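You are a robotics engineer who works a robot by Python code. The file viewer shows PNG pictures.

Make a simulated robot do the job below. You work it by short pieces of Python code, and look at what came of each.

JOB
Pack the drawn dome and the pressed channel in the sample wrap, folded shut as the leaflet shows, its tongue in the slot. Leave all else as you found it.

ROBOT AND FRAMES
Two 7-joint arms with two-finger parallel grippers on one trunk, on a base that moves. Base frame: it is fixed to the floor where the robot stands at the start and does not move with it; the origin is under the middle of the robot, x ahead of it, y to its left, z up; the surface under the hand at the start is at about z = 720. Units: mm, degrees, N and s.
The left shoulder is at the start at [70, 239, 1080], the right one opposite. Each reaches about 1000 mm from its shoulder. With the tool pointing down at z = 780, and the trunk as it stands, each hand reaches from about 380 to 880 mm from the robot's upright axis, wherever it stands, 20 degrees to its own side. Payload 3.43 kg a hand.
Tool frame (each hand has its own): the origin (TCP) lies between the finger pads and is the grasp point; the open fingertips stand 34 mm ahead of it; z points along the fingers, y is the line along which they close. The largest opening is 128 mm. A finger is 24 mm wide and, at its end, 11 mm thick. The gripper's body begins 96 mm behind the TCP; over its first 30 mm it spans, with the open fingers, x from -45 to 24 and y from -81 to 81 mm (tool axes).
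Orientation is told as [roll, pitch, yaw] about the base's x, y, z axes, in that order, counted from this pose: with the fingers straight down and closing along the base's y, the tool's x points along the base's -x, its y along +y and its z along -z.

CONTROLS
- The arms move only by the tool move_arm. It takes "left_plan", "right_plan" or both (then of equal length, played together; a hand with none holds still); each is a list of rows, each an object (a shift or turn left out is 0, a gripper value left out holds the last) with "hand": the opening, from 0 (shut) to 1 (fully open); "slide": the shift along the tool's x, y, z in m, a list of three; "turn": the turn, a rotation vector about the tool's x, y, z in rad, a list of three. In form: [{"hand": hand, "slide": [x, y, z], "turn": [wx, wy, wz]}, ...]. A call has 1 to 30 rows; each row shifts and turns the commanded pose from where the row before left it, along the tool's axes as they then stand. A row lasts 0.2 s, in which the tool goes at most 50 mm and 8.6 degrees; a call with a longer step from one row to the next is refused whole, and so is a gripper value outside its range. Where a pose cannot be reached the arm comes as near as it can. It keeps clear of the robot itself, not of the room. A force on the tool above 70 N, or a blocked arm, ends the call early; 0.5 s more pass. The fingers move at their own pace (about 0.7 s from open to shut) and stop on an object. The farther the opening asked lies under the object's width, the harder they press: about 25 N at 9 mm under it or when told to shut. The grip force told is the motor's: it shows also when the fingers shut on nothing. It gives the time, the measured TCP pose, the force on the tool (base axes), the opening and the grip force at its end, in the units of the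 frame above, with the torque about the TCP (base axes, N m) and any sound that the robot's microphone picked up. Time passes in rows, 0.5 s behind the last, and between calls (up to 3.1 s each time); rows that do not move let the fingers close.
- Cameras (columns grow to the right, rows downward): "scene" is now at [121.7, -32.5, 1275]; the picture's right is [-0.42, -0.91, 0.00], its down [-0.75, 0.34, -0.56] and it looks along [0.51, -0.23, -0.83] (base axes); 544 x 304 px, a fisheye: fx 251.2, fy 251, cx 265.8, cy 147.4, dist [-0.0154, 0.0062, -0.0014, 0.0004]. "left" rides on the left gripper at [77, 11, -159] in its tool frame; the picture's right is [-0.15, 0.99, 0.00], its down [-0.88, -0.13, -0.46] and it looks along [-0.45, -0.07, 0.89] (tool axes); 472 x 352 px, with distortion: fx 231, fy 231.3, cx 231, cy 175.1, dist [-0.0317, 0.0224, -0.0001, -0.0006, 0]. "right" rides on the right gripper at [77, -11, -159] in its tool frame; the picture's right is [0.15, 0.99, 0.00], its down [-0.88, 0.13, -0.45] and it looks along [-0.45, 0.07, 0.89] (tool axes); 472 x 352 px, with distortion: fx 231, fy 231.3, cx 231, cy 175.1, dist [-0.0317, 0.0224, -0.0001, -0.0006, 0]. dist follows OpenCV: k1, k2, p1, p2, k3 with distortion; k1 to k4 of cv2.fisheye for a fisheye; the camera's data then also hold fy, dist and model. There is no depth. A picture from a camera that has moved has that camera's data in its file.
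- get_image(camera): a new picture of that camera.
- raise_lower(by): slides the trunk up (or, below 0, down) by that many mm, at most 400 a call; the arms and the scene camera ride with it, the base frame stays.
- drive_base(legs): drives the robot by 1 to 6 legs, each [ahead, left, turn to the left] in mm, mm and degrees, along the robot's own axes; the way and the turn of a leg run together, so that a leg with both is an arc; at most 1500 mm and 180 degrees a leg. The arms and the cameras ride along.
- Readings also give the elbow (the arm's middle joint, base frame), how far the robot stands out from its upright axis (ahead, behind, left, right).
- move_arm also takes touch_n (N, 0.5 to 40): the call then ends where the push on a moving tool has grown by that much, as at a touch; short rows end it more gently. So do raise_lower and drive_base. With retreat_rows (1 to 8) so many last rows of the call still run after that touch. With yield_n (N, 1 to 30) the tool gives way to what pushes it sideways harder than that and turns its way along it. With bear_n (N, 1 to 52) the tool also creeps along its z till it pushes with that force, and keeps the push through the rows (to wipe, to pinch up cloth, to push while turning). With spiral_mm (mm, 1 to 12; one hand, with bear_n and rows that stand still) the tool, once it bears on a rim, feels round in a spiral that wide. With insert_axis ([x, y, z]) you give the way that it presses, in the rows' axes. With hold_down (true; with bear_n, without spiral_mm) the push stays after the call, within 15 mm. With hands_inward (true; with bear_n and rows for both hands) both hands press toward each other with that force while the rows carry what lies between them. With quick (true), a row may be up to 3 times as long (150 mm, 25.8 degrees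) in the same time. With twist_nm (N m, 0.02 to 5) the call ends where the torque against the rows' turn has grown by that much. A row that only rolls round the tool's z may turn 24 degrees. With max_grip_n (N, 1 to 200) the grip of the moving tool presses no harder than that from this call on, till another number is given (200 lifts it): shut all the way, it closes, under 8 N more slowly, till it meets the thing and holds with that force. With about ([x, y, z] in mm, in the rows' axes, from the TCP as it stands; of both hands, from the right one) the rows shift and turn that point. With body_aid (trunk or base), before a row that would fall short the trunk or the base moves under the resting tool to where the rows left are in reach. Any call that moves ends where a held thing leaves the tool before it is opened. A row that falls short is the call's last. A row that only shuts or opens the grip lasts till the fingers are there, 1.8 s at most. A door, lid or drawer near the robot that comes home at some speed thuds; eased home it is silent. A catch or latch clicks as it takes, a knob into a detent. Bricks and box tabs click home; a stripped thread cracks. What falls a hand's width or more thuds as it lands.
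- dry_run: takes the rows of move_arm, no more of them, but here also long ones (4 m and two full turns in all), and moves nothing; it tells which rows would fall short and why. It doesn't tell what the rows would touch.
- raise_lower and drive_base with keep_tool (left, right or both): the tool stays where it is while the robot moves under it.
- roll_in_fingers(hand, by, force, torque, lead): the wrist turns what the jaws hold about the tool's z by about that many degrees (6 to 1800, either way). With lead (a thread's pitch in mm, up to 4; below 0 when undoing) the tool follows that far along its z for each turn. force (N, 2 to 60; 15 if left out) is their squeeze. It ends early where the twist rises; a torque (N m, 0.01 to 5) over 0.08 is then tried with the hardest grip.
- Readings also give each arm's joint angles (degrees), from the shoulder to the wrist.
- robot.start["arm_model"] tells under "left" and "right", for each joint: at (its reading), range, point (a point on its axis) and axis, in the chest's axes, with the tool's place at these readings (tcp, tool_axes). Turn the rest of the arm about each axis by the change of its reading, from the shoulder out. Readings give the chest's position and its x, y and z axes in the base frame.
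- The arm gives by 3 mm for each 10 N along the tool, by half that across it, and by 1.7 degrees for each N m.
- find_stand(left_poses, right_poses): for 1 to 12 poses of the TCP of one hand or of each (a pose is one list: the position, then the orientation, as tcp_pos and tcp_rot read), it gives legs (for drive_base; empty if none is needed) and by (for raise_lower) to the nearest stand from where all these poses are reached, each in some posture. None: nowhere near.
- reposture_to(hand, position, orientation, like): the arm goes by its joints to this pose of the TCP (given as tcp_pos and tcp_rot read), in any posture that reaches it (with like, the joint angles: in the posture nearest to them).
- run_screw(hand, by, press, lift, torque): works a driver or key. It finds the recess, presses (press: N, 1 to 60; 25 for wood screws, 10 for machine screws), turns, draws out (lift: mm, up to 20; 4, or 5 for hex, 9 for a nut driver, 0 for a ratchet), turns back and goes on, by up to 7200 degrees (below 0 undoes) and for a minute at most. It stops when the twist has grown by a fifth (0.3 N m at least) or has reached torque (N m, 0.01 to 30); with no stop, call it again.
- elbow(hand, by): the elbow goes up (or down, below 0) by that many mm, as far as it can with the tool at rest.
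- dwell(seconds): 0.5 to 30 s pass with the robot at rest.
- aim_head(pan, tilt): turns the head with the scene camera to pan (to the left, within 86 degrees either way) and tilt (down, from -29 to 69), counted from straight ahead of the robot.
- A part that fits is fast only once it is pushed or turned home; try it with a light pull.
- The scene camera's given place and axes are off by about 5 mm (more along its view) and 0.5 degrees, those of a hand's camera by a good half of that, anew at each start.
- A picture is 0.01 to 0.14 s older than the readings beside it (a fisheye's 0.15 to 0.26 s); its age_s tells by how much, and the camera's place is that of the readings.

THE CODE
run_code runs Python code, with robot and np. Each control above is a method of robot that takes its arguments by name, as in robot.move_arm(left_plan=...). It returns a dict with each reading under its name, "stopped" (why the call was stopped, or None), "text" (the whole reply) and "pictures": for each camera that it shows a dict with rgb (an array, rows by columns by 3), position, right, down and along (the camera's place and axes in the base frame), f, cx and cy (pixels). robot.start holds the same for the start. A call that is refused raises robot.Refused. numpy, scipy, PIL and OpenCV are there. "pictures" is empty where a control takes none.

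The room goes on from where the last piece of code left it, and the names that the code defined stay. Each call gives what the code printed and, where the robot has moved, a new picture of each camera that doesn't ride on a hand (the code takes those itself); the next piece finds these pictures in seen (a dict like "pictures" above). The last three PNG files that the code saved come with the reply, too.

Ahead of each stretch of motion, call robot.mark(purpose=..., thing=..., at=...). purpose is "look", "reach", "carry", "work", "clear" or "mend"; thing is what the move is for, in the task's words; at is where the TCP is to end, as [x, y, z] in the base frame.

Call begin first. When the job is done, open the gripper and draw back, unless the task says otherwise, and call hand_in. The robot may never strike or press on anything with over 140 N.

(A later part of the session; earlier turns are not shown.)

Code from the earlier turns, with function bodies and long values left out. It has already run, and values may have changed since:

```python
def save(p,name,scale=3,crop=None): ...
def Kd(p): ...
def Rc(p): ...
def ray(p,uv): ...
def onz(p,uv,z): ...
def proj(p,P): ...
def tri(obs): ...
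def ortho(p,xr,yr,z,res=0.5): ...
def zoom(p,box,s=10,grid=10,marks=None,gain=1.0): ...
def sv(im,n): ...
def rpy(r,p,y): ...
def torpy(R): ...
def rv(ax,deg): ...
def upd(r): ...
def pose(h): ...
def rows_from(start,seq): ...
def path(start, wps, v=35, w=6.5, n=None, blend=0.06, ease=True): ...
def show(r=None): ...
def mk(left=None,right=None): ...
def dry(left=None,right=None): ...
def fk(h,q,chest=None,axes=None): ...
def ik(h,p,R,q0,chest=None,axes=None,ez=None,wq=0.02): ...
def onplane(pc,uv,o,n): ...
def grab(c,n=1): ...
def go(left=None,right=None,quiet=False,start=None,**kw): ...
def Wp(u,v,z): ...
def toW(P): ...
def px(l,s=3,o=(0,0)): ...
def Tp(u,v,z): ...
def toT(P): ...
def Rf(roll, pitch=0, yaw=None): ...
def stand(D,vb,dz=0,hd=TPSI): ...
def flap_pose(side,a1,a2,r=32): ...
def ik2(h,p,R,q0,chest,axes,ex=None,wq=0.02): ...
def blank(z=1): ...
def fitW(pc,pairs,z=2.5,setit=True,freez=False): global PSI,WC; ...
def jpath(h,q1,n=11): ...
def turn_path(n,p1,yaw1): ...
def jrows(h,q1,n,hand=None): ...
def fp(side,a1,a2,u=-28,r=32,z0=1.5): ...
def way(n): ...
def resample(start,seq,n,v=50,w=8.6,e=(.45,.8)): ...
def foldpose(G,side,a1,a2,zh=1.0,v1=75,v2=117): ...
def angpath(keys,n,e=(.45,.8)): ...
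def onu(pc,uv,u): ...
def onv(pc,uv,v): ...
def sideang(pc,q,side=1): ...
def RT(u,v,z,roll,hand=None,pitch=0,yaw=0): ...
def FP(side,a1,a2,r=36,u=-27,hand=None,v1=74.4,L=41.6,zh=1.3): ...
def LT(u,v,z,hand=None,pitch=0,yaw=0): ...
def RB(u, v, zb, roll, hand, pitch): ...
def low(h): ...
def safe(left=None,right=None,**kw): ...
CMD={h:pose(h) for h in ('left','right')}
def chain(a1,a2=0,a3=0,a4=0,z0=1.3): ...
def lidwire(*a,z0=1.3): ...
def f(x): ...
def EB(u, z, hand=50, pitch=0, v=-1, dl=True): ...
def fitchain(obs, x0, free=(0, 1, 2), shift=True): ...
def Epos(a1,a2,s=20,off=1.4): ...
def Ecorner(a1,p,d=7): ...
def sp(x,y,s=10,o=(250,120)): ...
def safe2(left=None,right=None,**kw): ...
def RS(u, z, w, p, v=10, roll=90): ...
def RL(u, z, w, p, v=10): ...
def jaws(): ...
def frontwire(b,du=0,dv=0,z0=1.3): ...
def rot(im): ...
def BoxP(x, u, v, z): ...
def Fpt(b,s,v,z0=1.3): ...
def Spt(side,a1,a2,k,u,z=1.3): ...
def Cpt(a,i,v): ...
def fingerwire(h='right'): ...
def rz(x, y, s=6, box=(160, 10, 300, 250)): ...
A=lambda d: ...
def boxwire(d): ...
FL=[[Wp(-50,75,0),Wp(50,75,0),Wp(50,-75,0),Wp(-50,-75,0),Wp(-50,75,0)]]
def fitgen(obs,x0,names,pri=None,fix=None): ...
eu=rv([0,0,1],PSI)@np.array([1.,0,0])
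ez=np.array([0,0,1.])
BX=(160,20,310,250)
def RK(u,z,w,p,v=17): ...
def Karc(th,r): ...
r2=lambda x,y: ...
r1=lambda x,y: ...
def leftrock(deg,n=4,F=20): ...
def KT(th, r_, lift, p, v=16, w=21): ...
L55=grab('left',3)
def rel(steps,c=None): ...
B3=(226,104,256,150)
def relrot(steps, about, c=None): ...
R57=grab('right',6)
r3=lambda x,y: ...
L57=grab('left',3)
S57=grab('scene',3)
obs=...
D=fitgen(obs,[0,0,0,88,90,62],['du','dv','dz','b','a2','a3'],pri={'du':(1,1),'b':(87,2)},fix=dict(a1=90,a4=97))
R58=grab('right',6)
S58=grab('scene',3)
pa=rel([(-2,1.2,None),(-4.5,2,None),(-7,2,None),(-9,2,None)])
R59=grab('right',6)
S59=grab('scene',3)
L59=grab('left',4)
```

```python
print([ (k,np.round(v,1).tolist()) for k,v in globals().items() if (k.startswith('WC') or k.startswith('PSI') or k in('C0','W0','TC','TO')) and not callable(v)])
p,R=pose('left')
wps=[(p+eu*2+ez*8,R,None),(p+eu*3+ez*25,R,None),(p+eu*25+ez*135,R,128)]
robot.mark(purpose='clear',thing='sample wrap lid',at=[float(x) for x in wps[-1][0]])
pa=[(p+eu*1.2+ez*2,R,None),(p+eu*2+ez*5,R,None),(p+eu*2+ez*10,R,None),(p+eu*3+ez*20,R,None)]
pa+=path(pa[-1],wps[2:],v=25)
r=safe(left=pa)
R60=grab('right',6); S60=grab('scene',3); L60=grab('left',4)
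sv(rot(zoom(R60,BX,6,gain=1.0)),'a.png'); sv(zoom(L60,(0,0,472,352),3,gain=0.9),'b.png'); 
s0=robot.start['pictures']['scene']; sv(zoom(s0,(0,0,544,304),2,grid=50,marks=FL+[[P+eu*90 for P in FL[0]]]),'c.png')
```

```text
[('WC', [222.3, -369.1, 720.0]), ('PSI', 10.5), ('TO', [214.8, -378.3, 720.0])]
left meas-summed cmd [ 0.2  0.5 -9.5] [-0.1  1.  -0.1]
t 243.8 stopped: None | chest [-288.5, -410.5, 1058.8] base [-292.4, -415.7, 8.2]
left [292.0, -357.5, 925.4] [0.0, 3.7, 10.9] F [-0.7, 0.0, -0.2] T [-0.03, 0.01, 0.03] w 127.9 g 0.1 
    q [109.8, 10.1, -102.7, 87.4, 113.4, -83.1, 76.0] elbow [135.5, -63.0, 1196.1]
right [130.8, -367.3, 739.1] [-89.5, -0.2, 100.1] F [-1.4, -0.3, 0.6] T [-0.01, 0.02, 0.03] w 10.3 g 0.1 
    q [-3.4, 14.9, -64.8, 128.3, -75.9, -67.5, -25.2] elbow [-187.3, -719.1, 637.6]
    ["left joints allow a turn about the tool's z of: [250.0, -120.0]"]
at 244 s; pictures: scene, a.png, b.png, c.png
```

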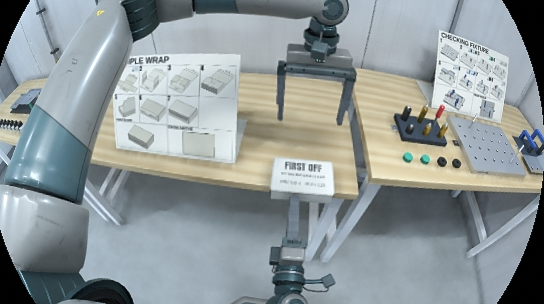

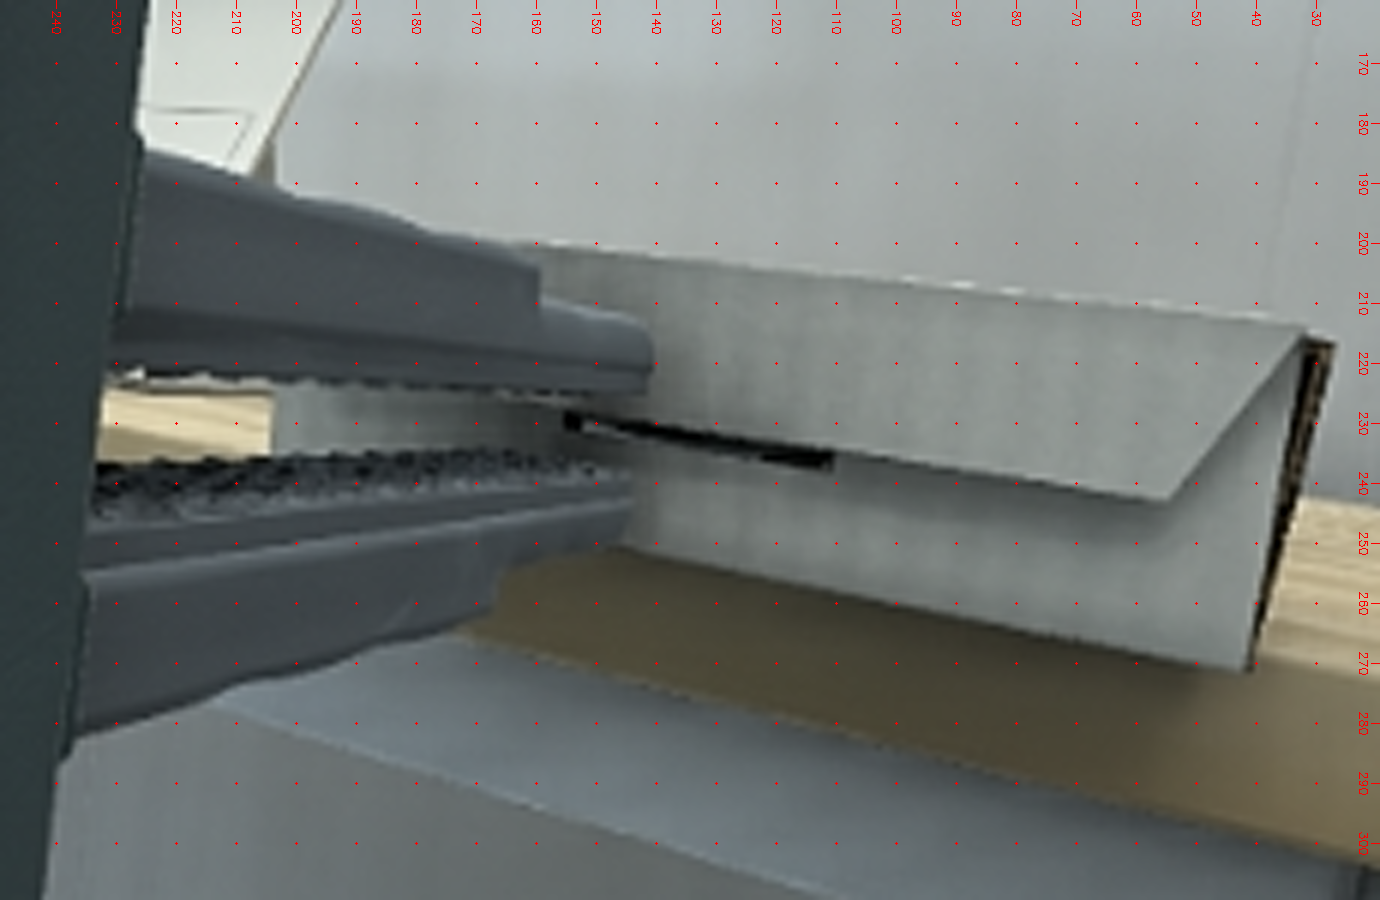

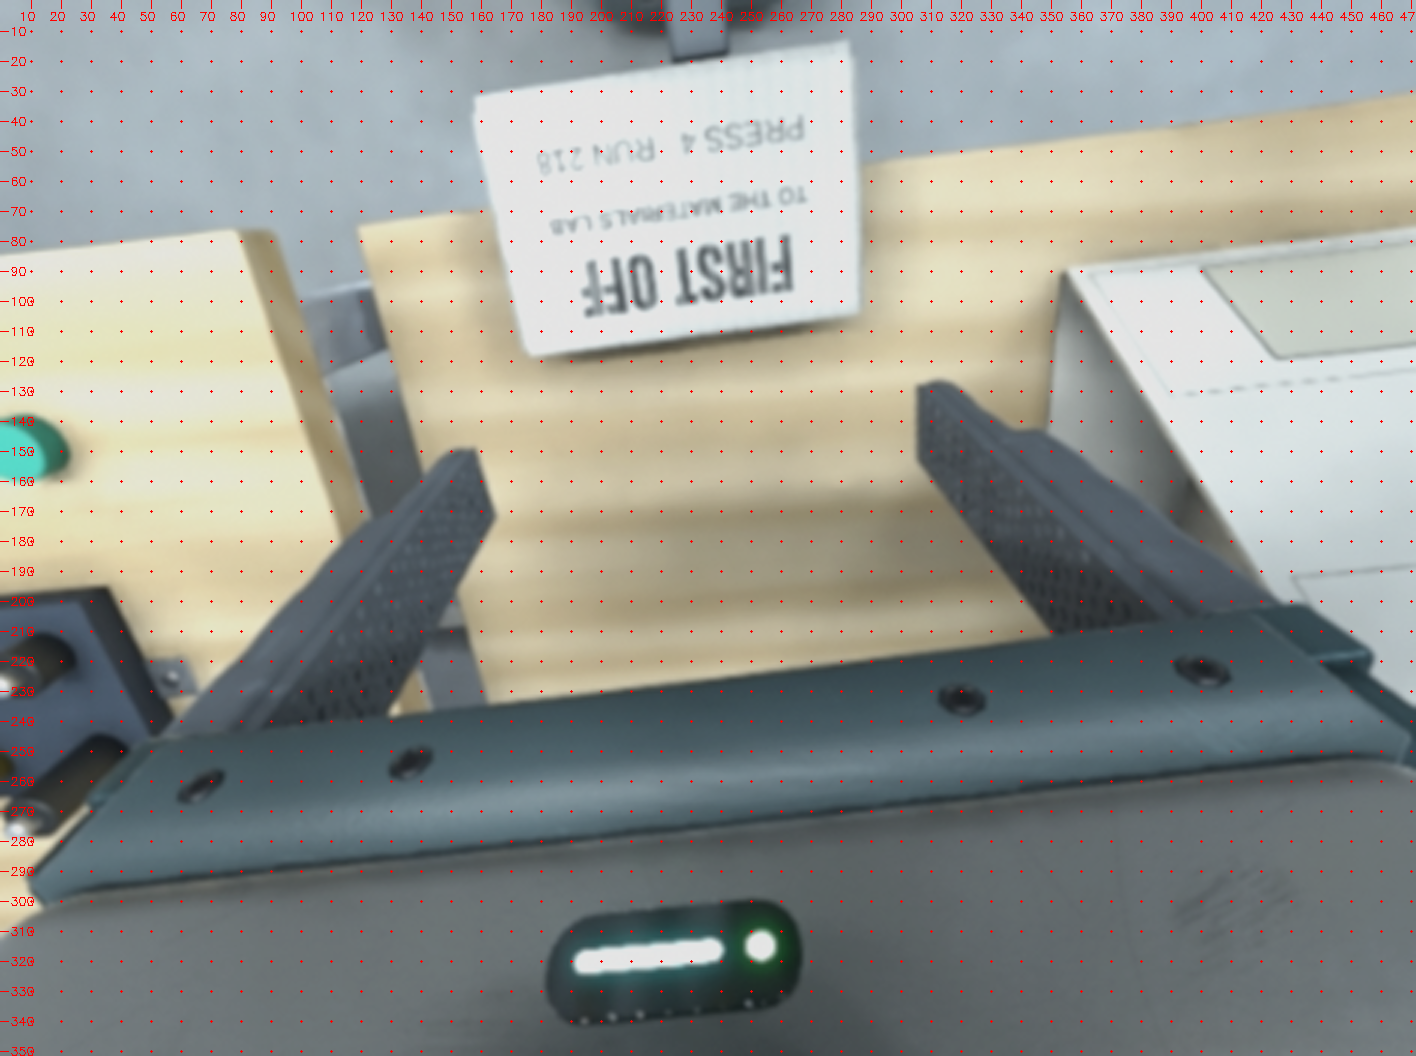

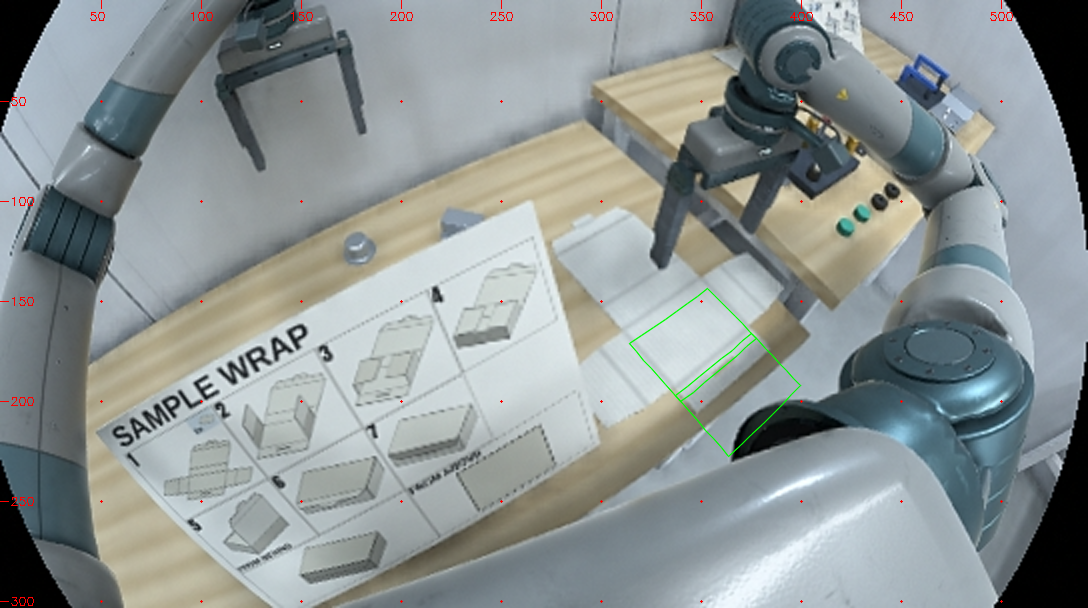

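```python
wps=[RS(-58,26,10.3,0,v=0),RS(47,26,10.3,0,v=0)]
wps=[(a,b,None) for a,b,_ in wps]
robot.mark(purpose='carry',thing='sample wrap',at=[float(x) for x in wps[-1][0]])
pa=path(CMD['right'],wps[:1],v=8,n=3,ease=False)
st=np.array([2,3,3,4,6,8,10,11,11,11,11,9,7,5,3,1.]); st=np.cumsum(st)/st.sum()
pa+=[(wps[0][0]+(wps[1][0]-wps[0][0])*s,wps[0][1],None) for s in st]
r=safe2(right=pa)
print(jaws())
R61=grab('right',6); S61=grab('scene',3); L61=grab('left',4)
sv(rot(zoom(R61,(170,20,320,250),6,gain=1.0)),'a.png'); sv(zoom(L61,(0,0,472,352),3,gain=0.9),'b.png'); sv(zoom(S61,(240,110,370,220),9),'c.png')
```

```text
right meas-summed cmd [ 1.5  0.6 -2.1] [0.3 0.2 0.3]
t 247.8 stopped: None | chest [-287.3, -411.4, 1059.6] base [-292.4, -415.7, 8.2]
left [291.8, -357.8, 924.9] [0.0, 3.7, 10.9] F [0.1, 0.7, 0.2] T [0.0, 0.02, 0.02] w 127.9 g 0.0 
    q [110.5, 9.9, -103.6, 87.5, 114.1, -82.4, 75.7] elbow [137.6, -63.2, 1202.4]
right [236.5, -366.1, 749.0] [-89.9, -0.3, 100.8] F [0.2, -0.1, 0.1] T [0.01, -0.02, 0.01] w 10.3 g 0.1 
    q [7.3, 15.2, -57.1, 123.4, -62.0, -63.8, -26.3] elbow [-106.3, -716.0, 643.6]
    ["right joints allow a turn about the tool's z of: [140.0, -180.0]"]
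{'Lc': array([48.5,  0.6, 12.8]), 'S': array([48.5,  0.6, 23.8]), 'K': array([48.5,  0.5, 34.1])}
at 248 s; pictures: scene, a.png, b.png, c.png
```

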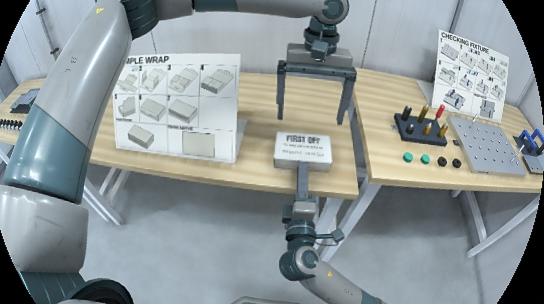

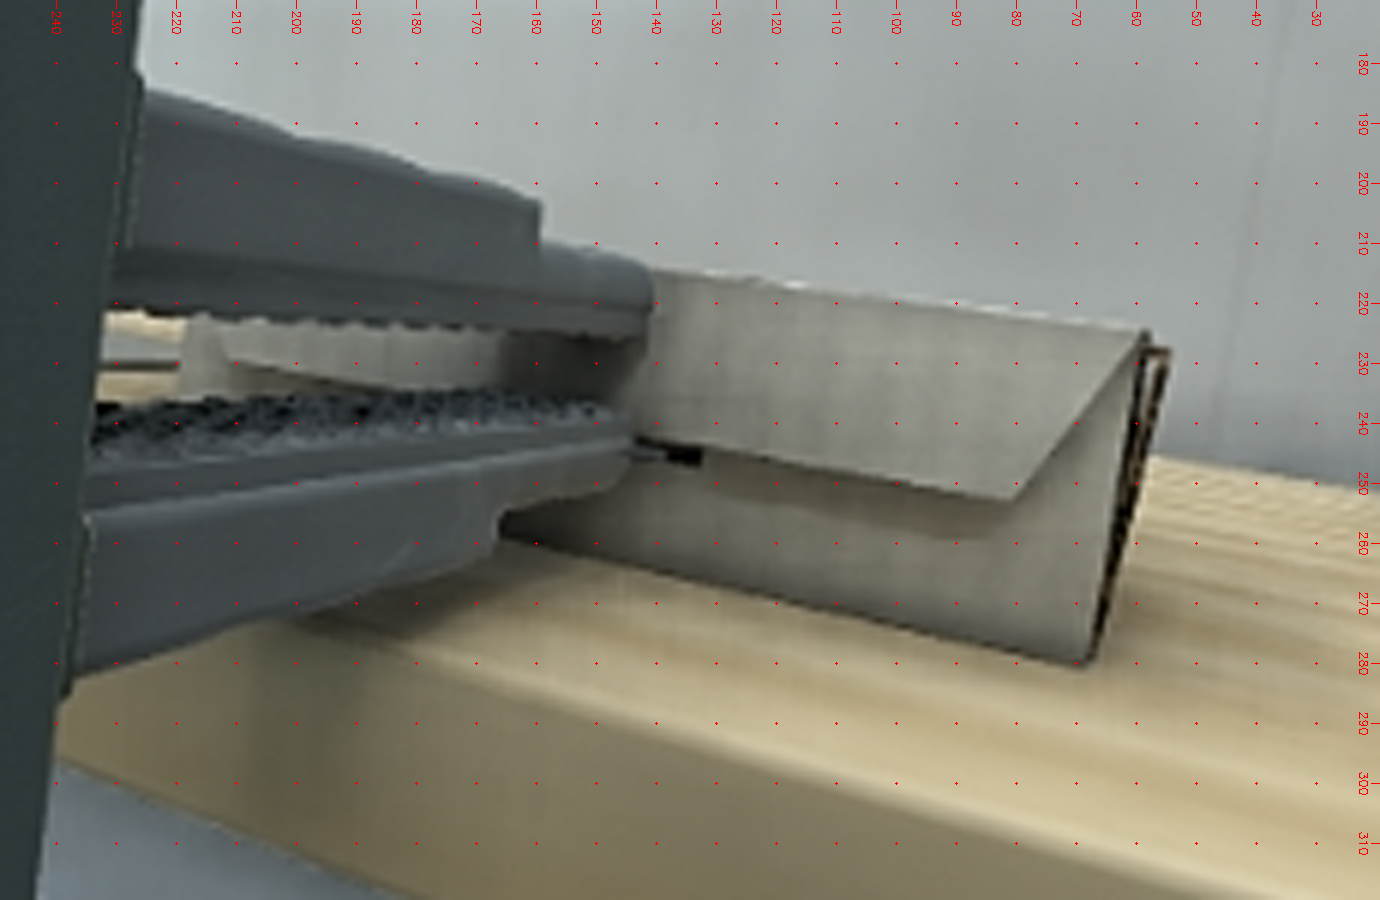

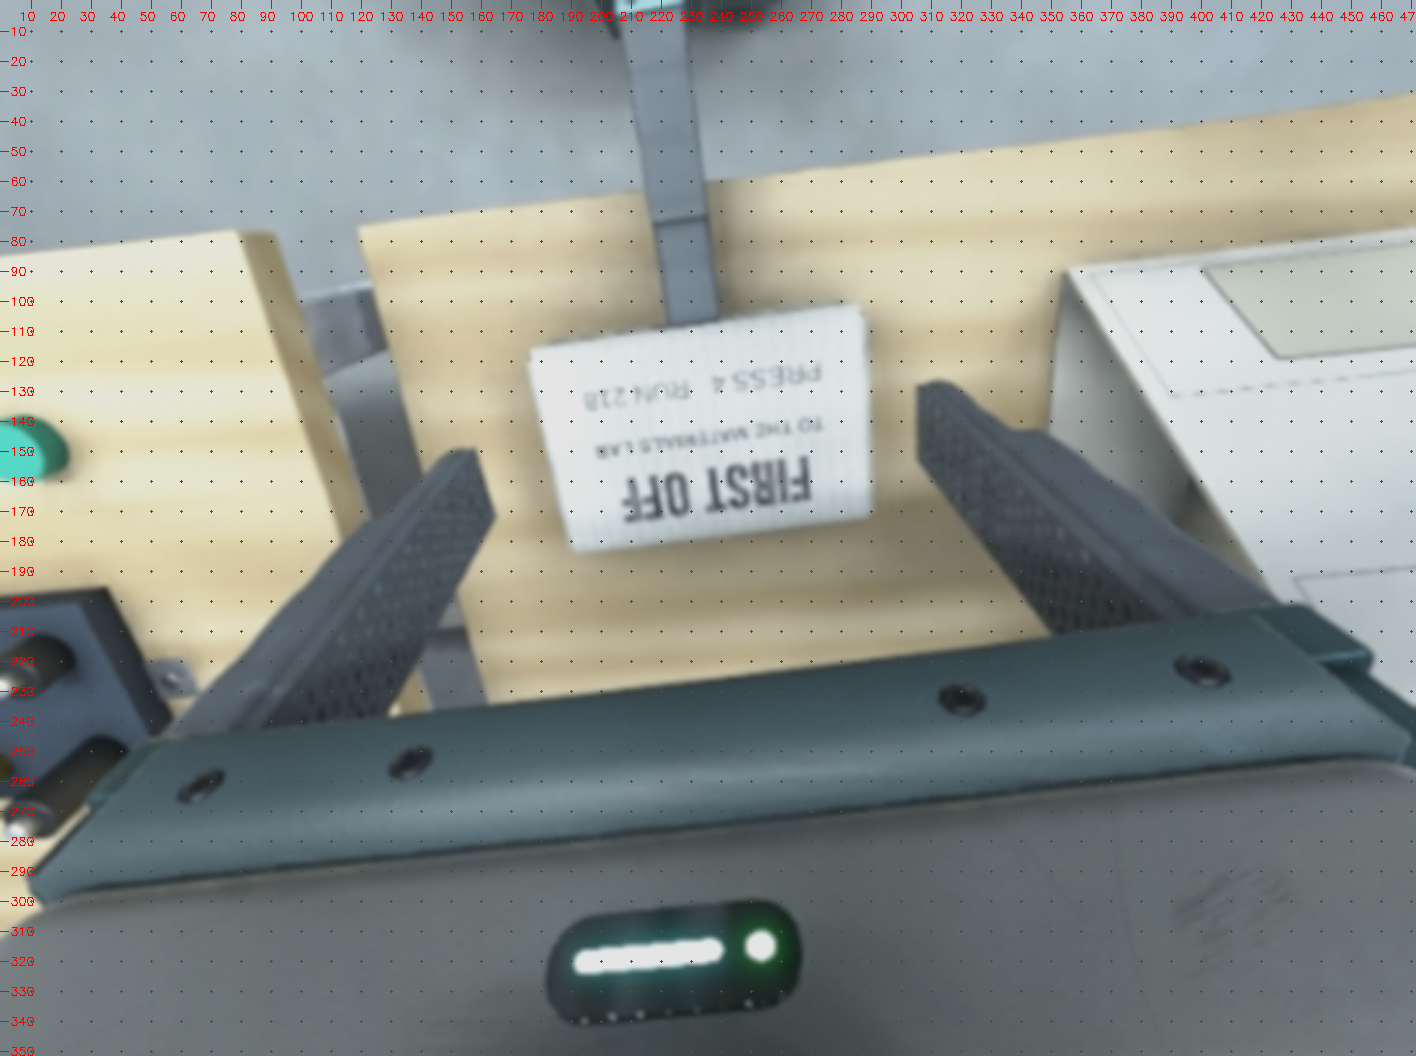

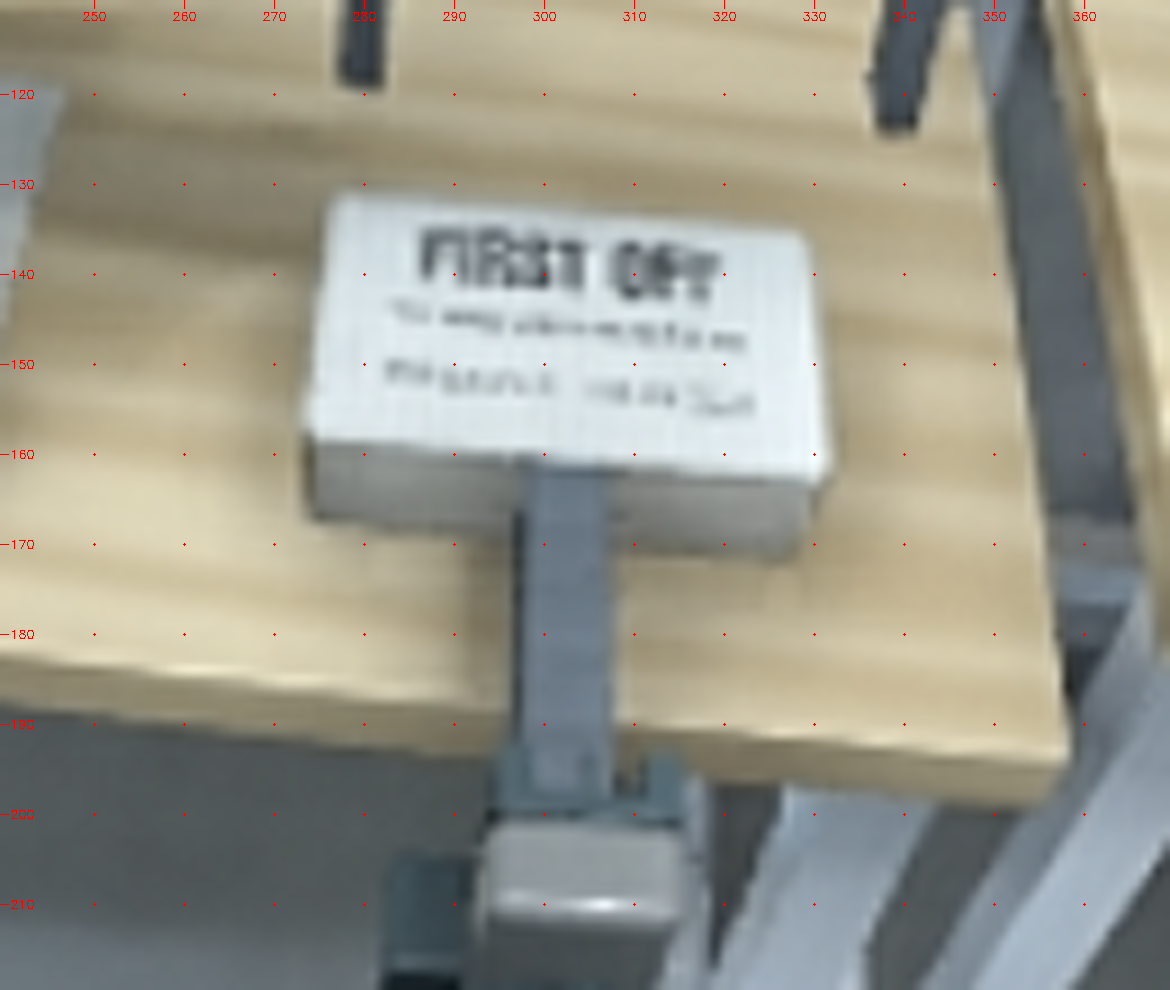

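```python
c=CMD['right']; goal=(c[0]-eu*145+ez*5,c[1],None)
pa=path(c,[goal],v=22)
pa=[(a,b,128 if i>=len(pa)-2 else None) for i,(a,b,_) in enumerate(pa)]
print([round(float(toW(a+b[:,2]*34)[0])) for a,b,_ in pa])
robot.mark(purpose='clear',thing='sample wrap',at=[float(x) for x in goal[0]])
r=safe2(right=pa)
R62=grab('right',8); S62=grab('scene',4); L62=grab('left',4)
sv(rot(zoom(R62,(200,50,280,180),11,gain=1.2)),'a.png'); sv(zoom(L62,(160,85,310,200),8,gain=0.9),'b.png'); sv(zoom(S62,(0,0,544,304),3,grid=100),'c.png')
```

```text
[40, 26, 5, -15, -36, -56, -77, -91, -98]
right meas-summed cmd [ 3.7  0.5 -0.9] [-0. -0.  0.]
t 250.4 stopped: None | chest [-287.7, -410.3, 1059.4] base [-292.4, -415.7, 8.2]
left [292.9, -358.2, 926.0] [0.0, 3.7, 10.9] F [-0.5, -0.1, -0.5] T [-0.01, -0.02, 0.01] w 127.9 g 0.0 
    q [110.4, 9.9, -103.6, 87.4, 114.1, -82.4, 75.7] elbow [137.6, -63.2, 1202.4]
right [96.2, -392.6, 755.3] [-90.0, 0.0, 100.5] F [-1.1, 0.5, -0.9] T [-0.01, 0.0, 0.01] w 128.1 g 0.1 
    q [-7.6, 18.0, -66.8, 134.1, -79.5, -68.1, -26.6] elbow [-216.7, -745.7, 643.4]
    ["right joints allow a turn about the tool's z of: [200.0, -150.0]"]
at 250 s; pictures: scene, a.png, b.png, c.png
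```

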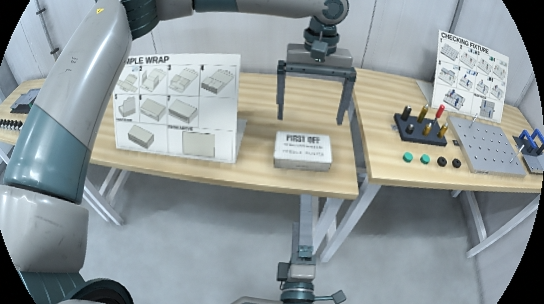

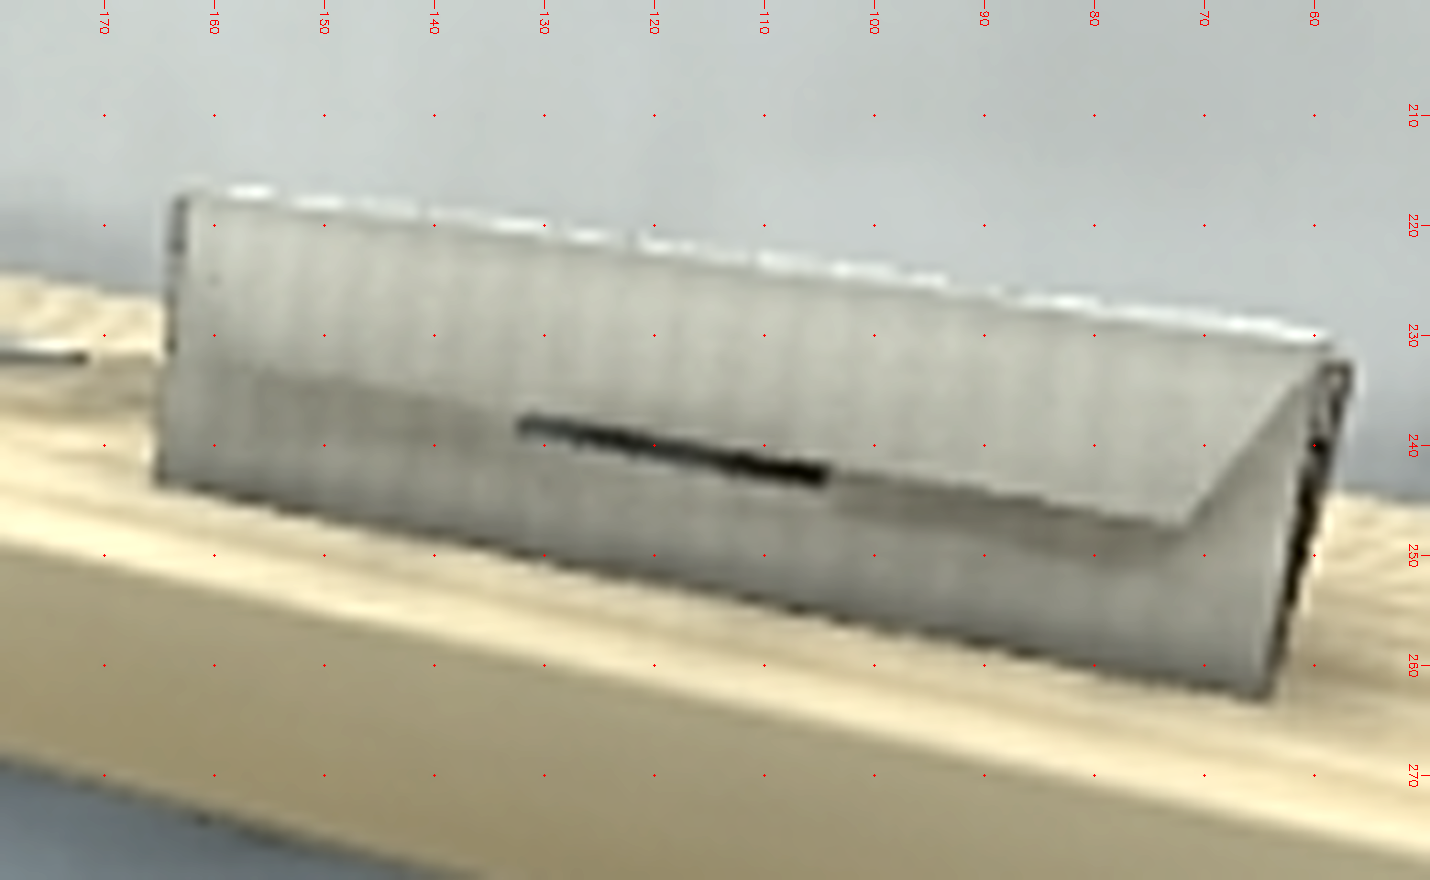

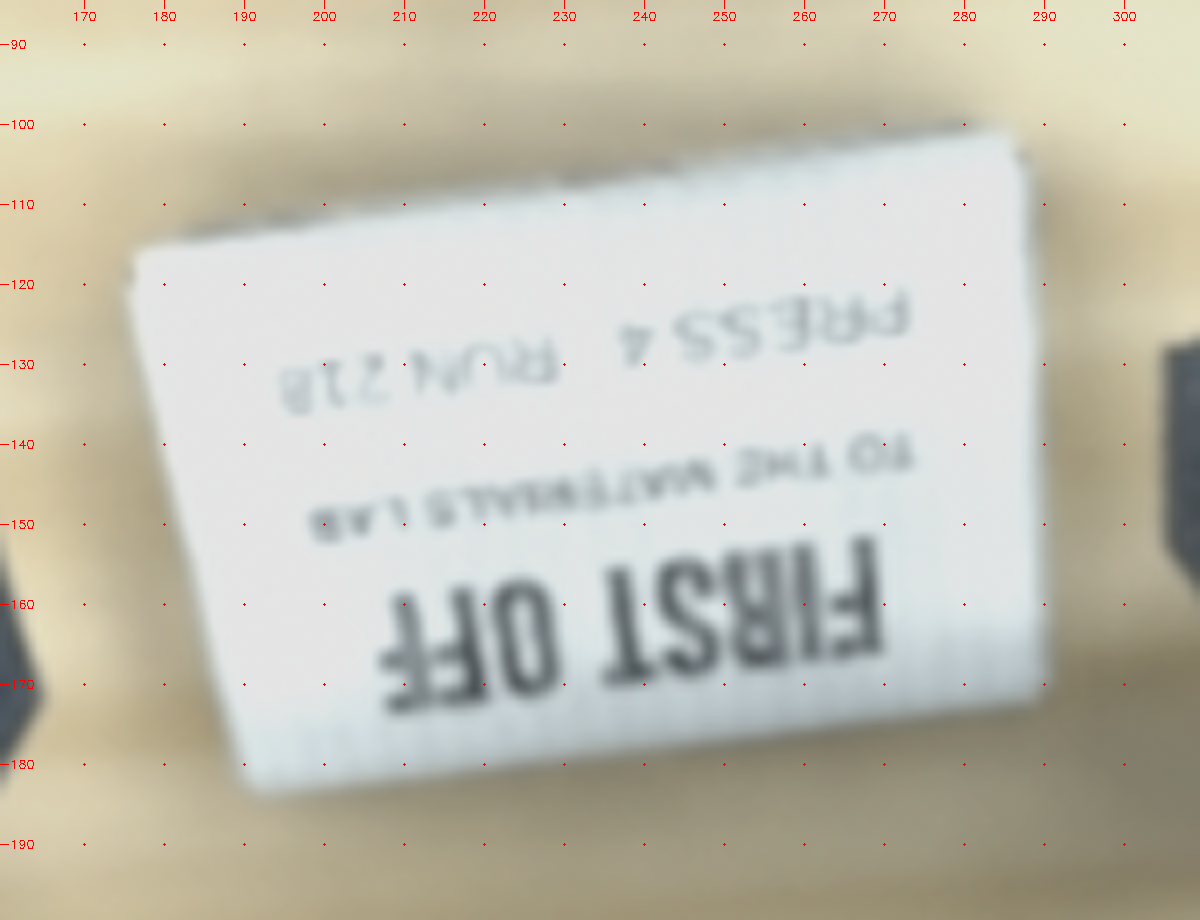

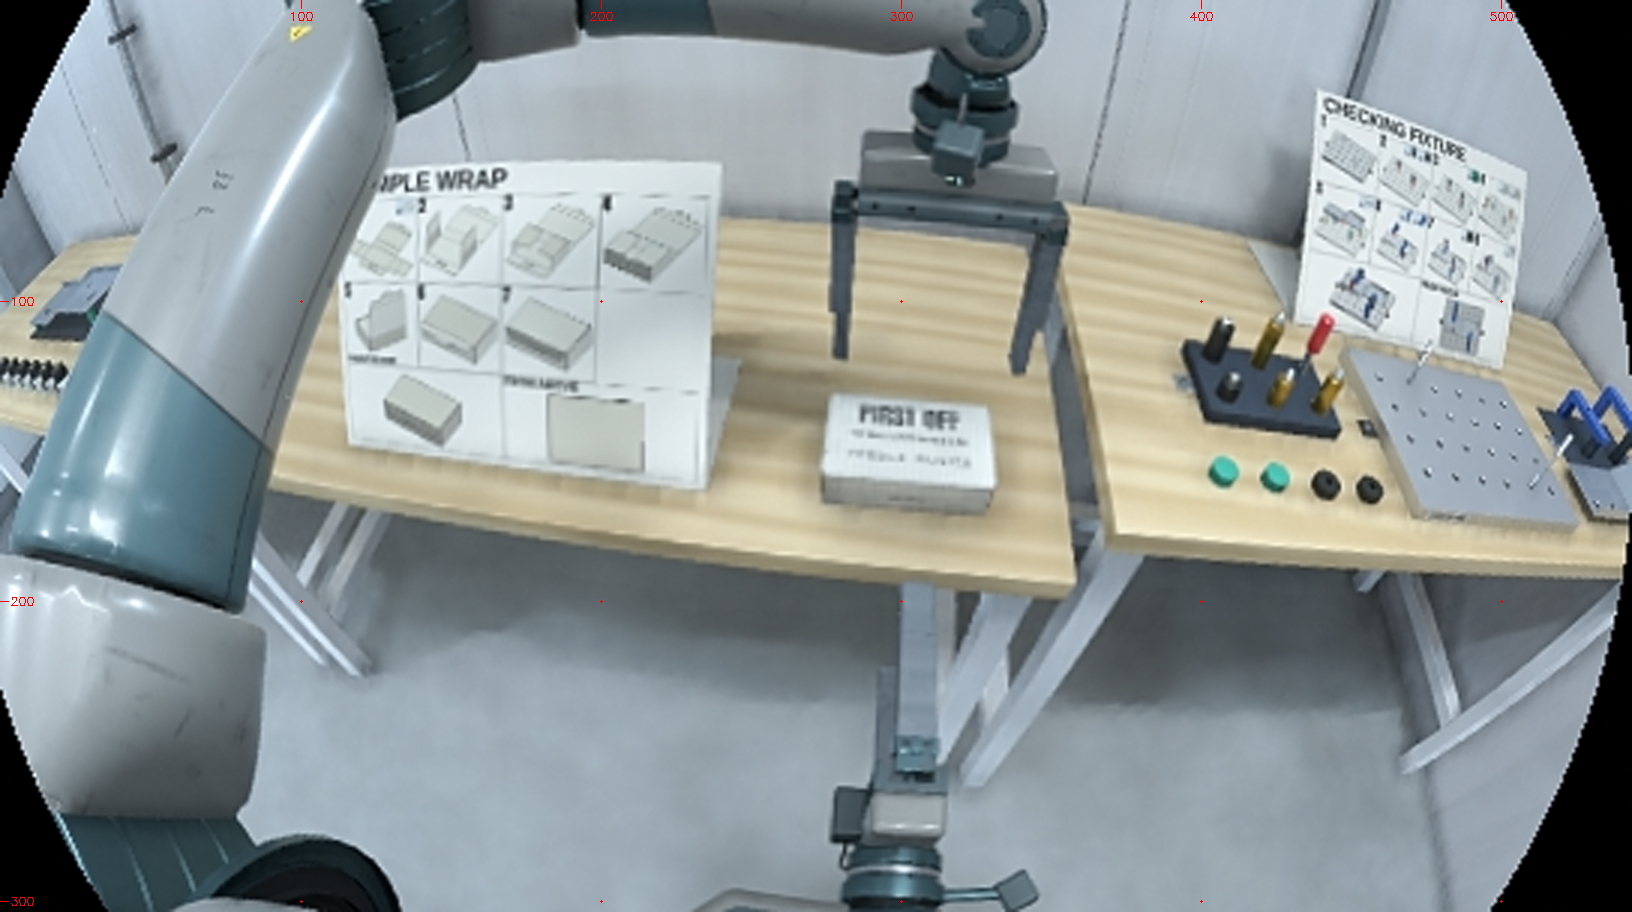

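```python
r=upd(robot.dwell(seconds=4)); print([l for l in r['text'].split('\n') if 'heard' in l])
R63=grab('right',8); BB=(200,50,280,180); rr=lambda x,y:rz(x,y,11,BB)
print('change',np.abs(R63['rgb'][50:170,210:270].astype(float)-R62['rgb'][50:170,210:270]).mean())
obs=[(R63,rr(1262,698),lambda d:Fpt(d['b'],0,-75)),(R63,rr(157,486),lambda d:Fpt(d['b'],0,75)),(R63,rr(829,489),lambda d:Fpt(d['b'],16.7,-21)),(R63,rr(515,436),lambda d:Fpt(d['b'],16.7,21)),
(R63,rr(1328,350),lambda d:Cpt(A(d),2,-75.5)),(R63,rr(1187,527),lambda d:Cpt(A(d),3,-64)),(R63,rr(1350,368),lambda d:Spt(-1,d['r1'],90,0,-48.5)),(R63,rr(179,201),lambda d:Spt(1,d['l1'],90,0,-48.5))]
D=fitgen(obs,[101,0,0,0,90,86,86],['du','dv','dz','dpsi','a2','r1','l1'],pri={'du':(101.5,1),'dpsi':(0,1)},fix=dict(a1=90,b=90,a3=90,a4=90))
sv(rot(zoom(R63,BB,11,gain=1.2)),'a.png')
```

```text
[]
change 3.9221296296296297
{'du': '101.6±0.6', 'dv': '-0.4±0.6', 'dz': '-0.1±0.4', 'dpsi': '-0.1±0.6', 'a2': '90.3±0.4', 'r1': '85.1±1.1', 'l1': '86.5±1.6'}
res [[-0.0, 0.0], [0.2, 0.6], [-0.2, -0.2], [-0.1, -0.5], [-0.6, 0.3], [0.6, -0.1], [-0.4, -0.1], [0.5, 0.0]]
chain [[151.6, 1.2], [151.6, 45.1], [49.0, 44.6], [49.1, 19.6], [63.5, 19.7]]
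at 254 s; pictures: scene, a.png
```

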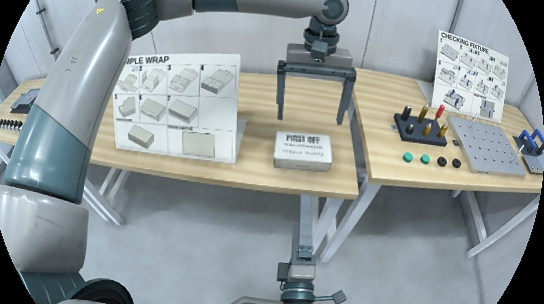

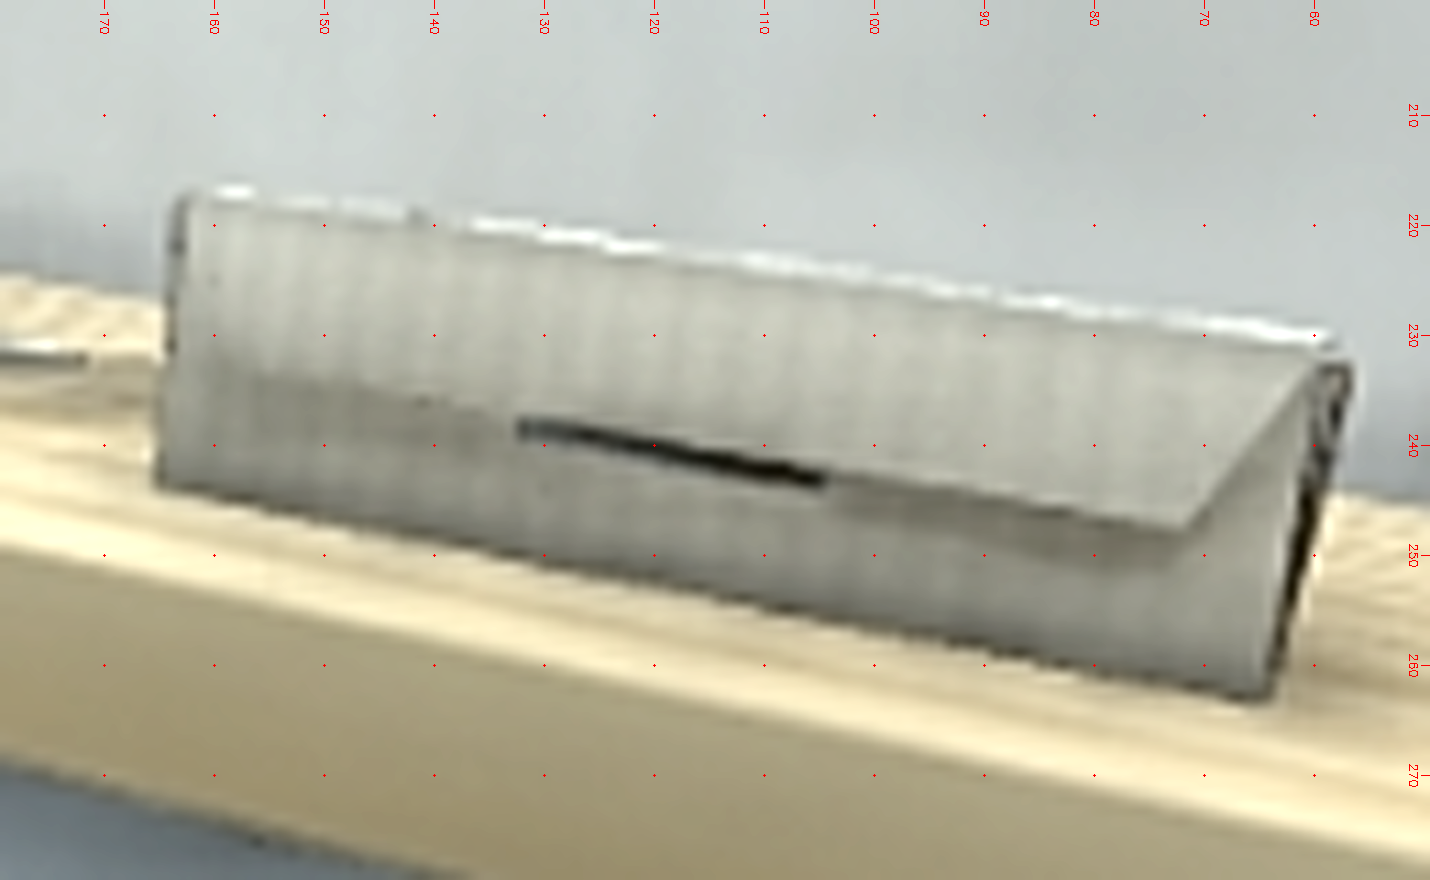

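Request:
hand_in()

```text
Handed in.
```

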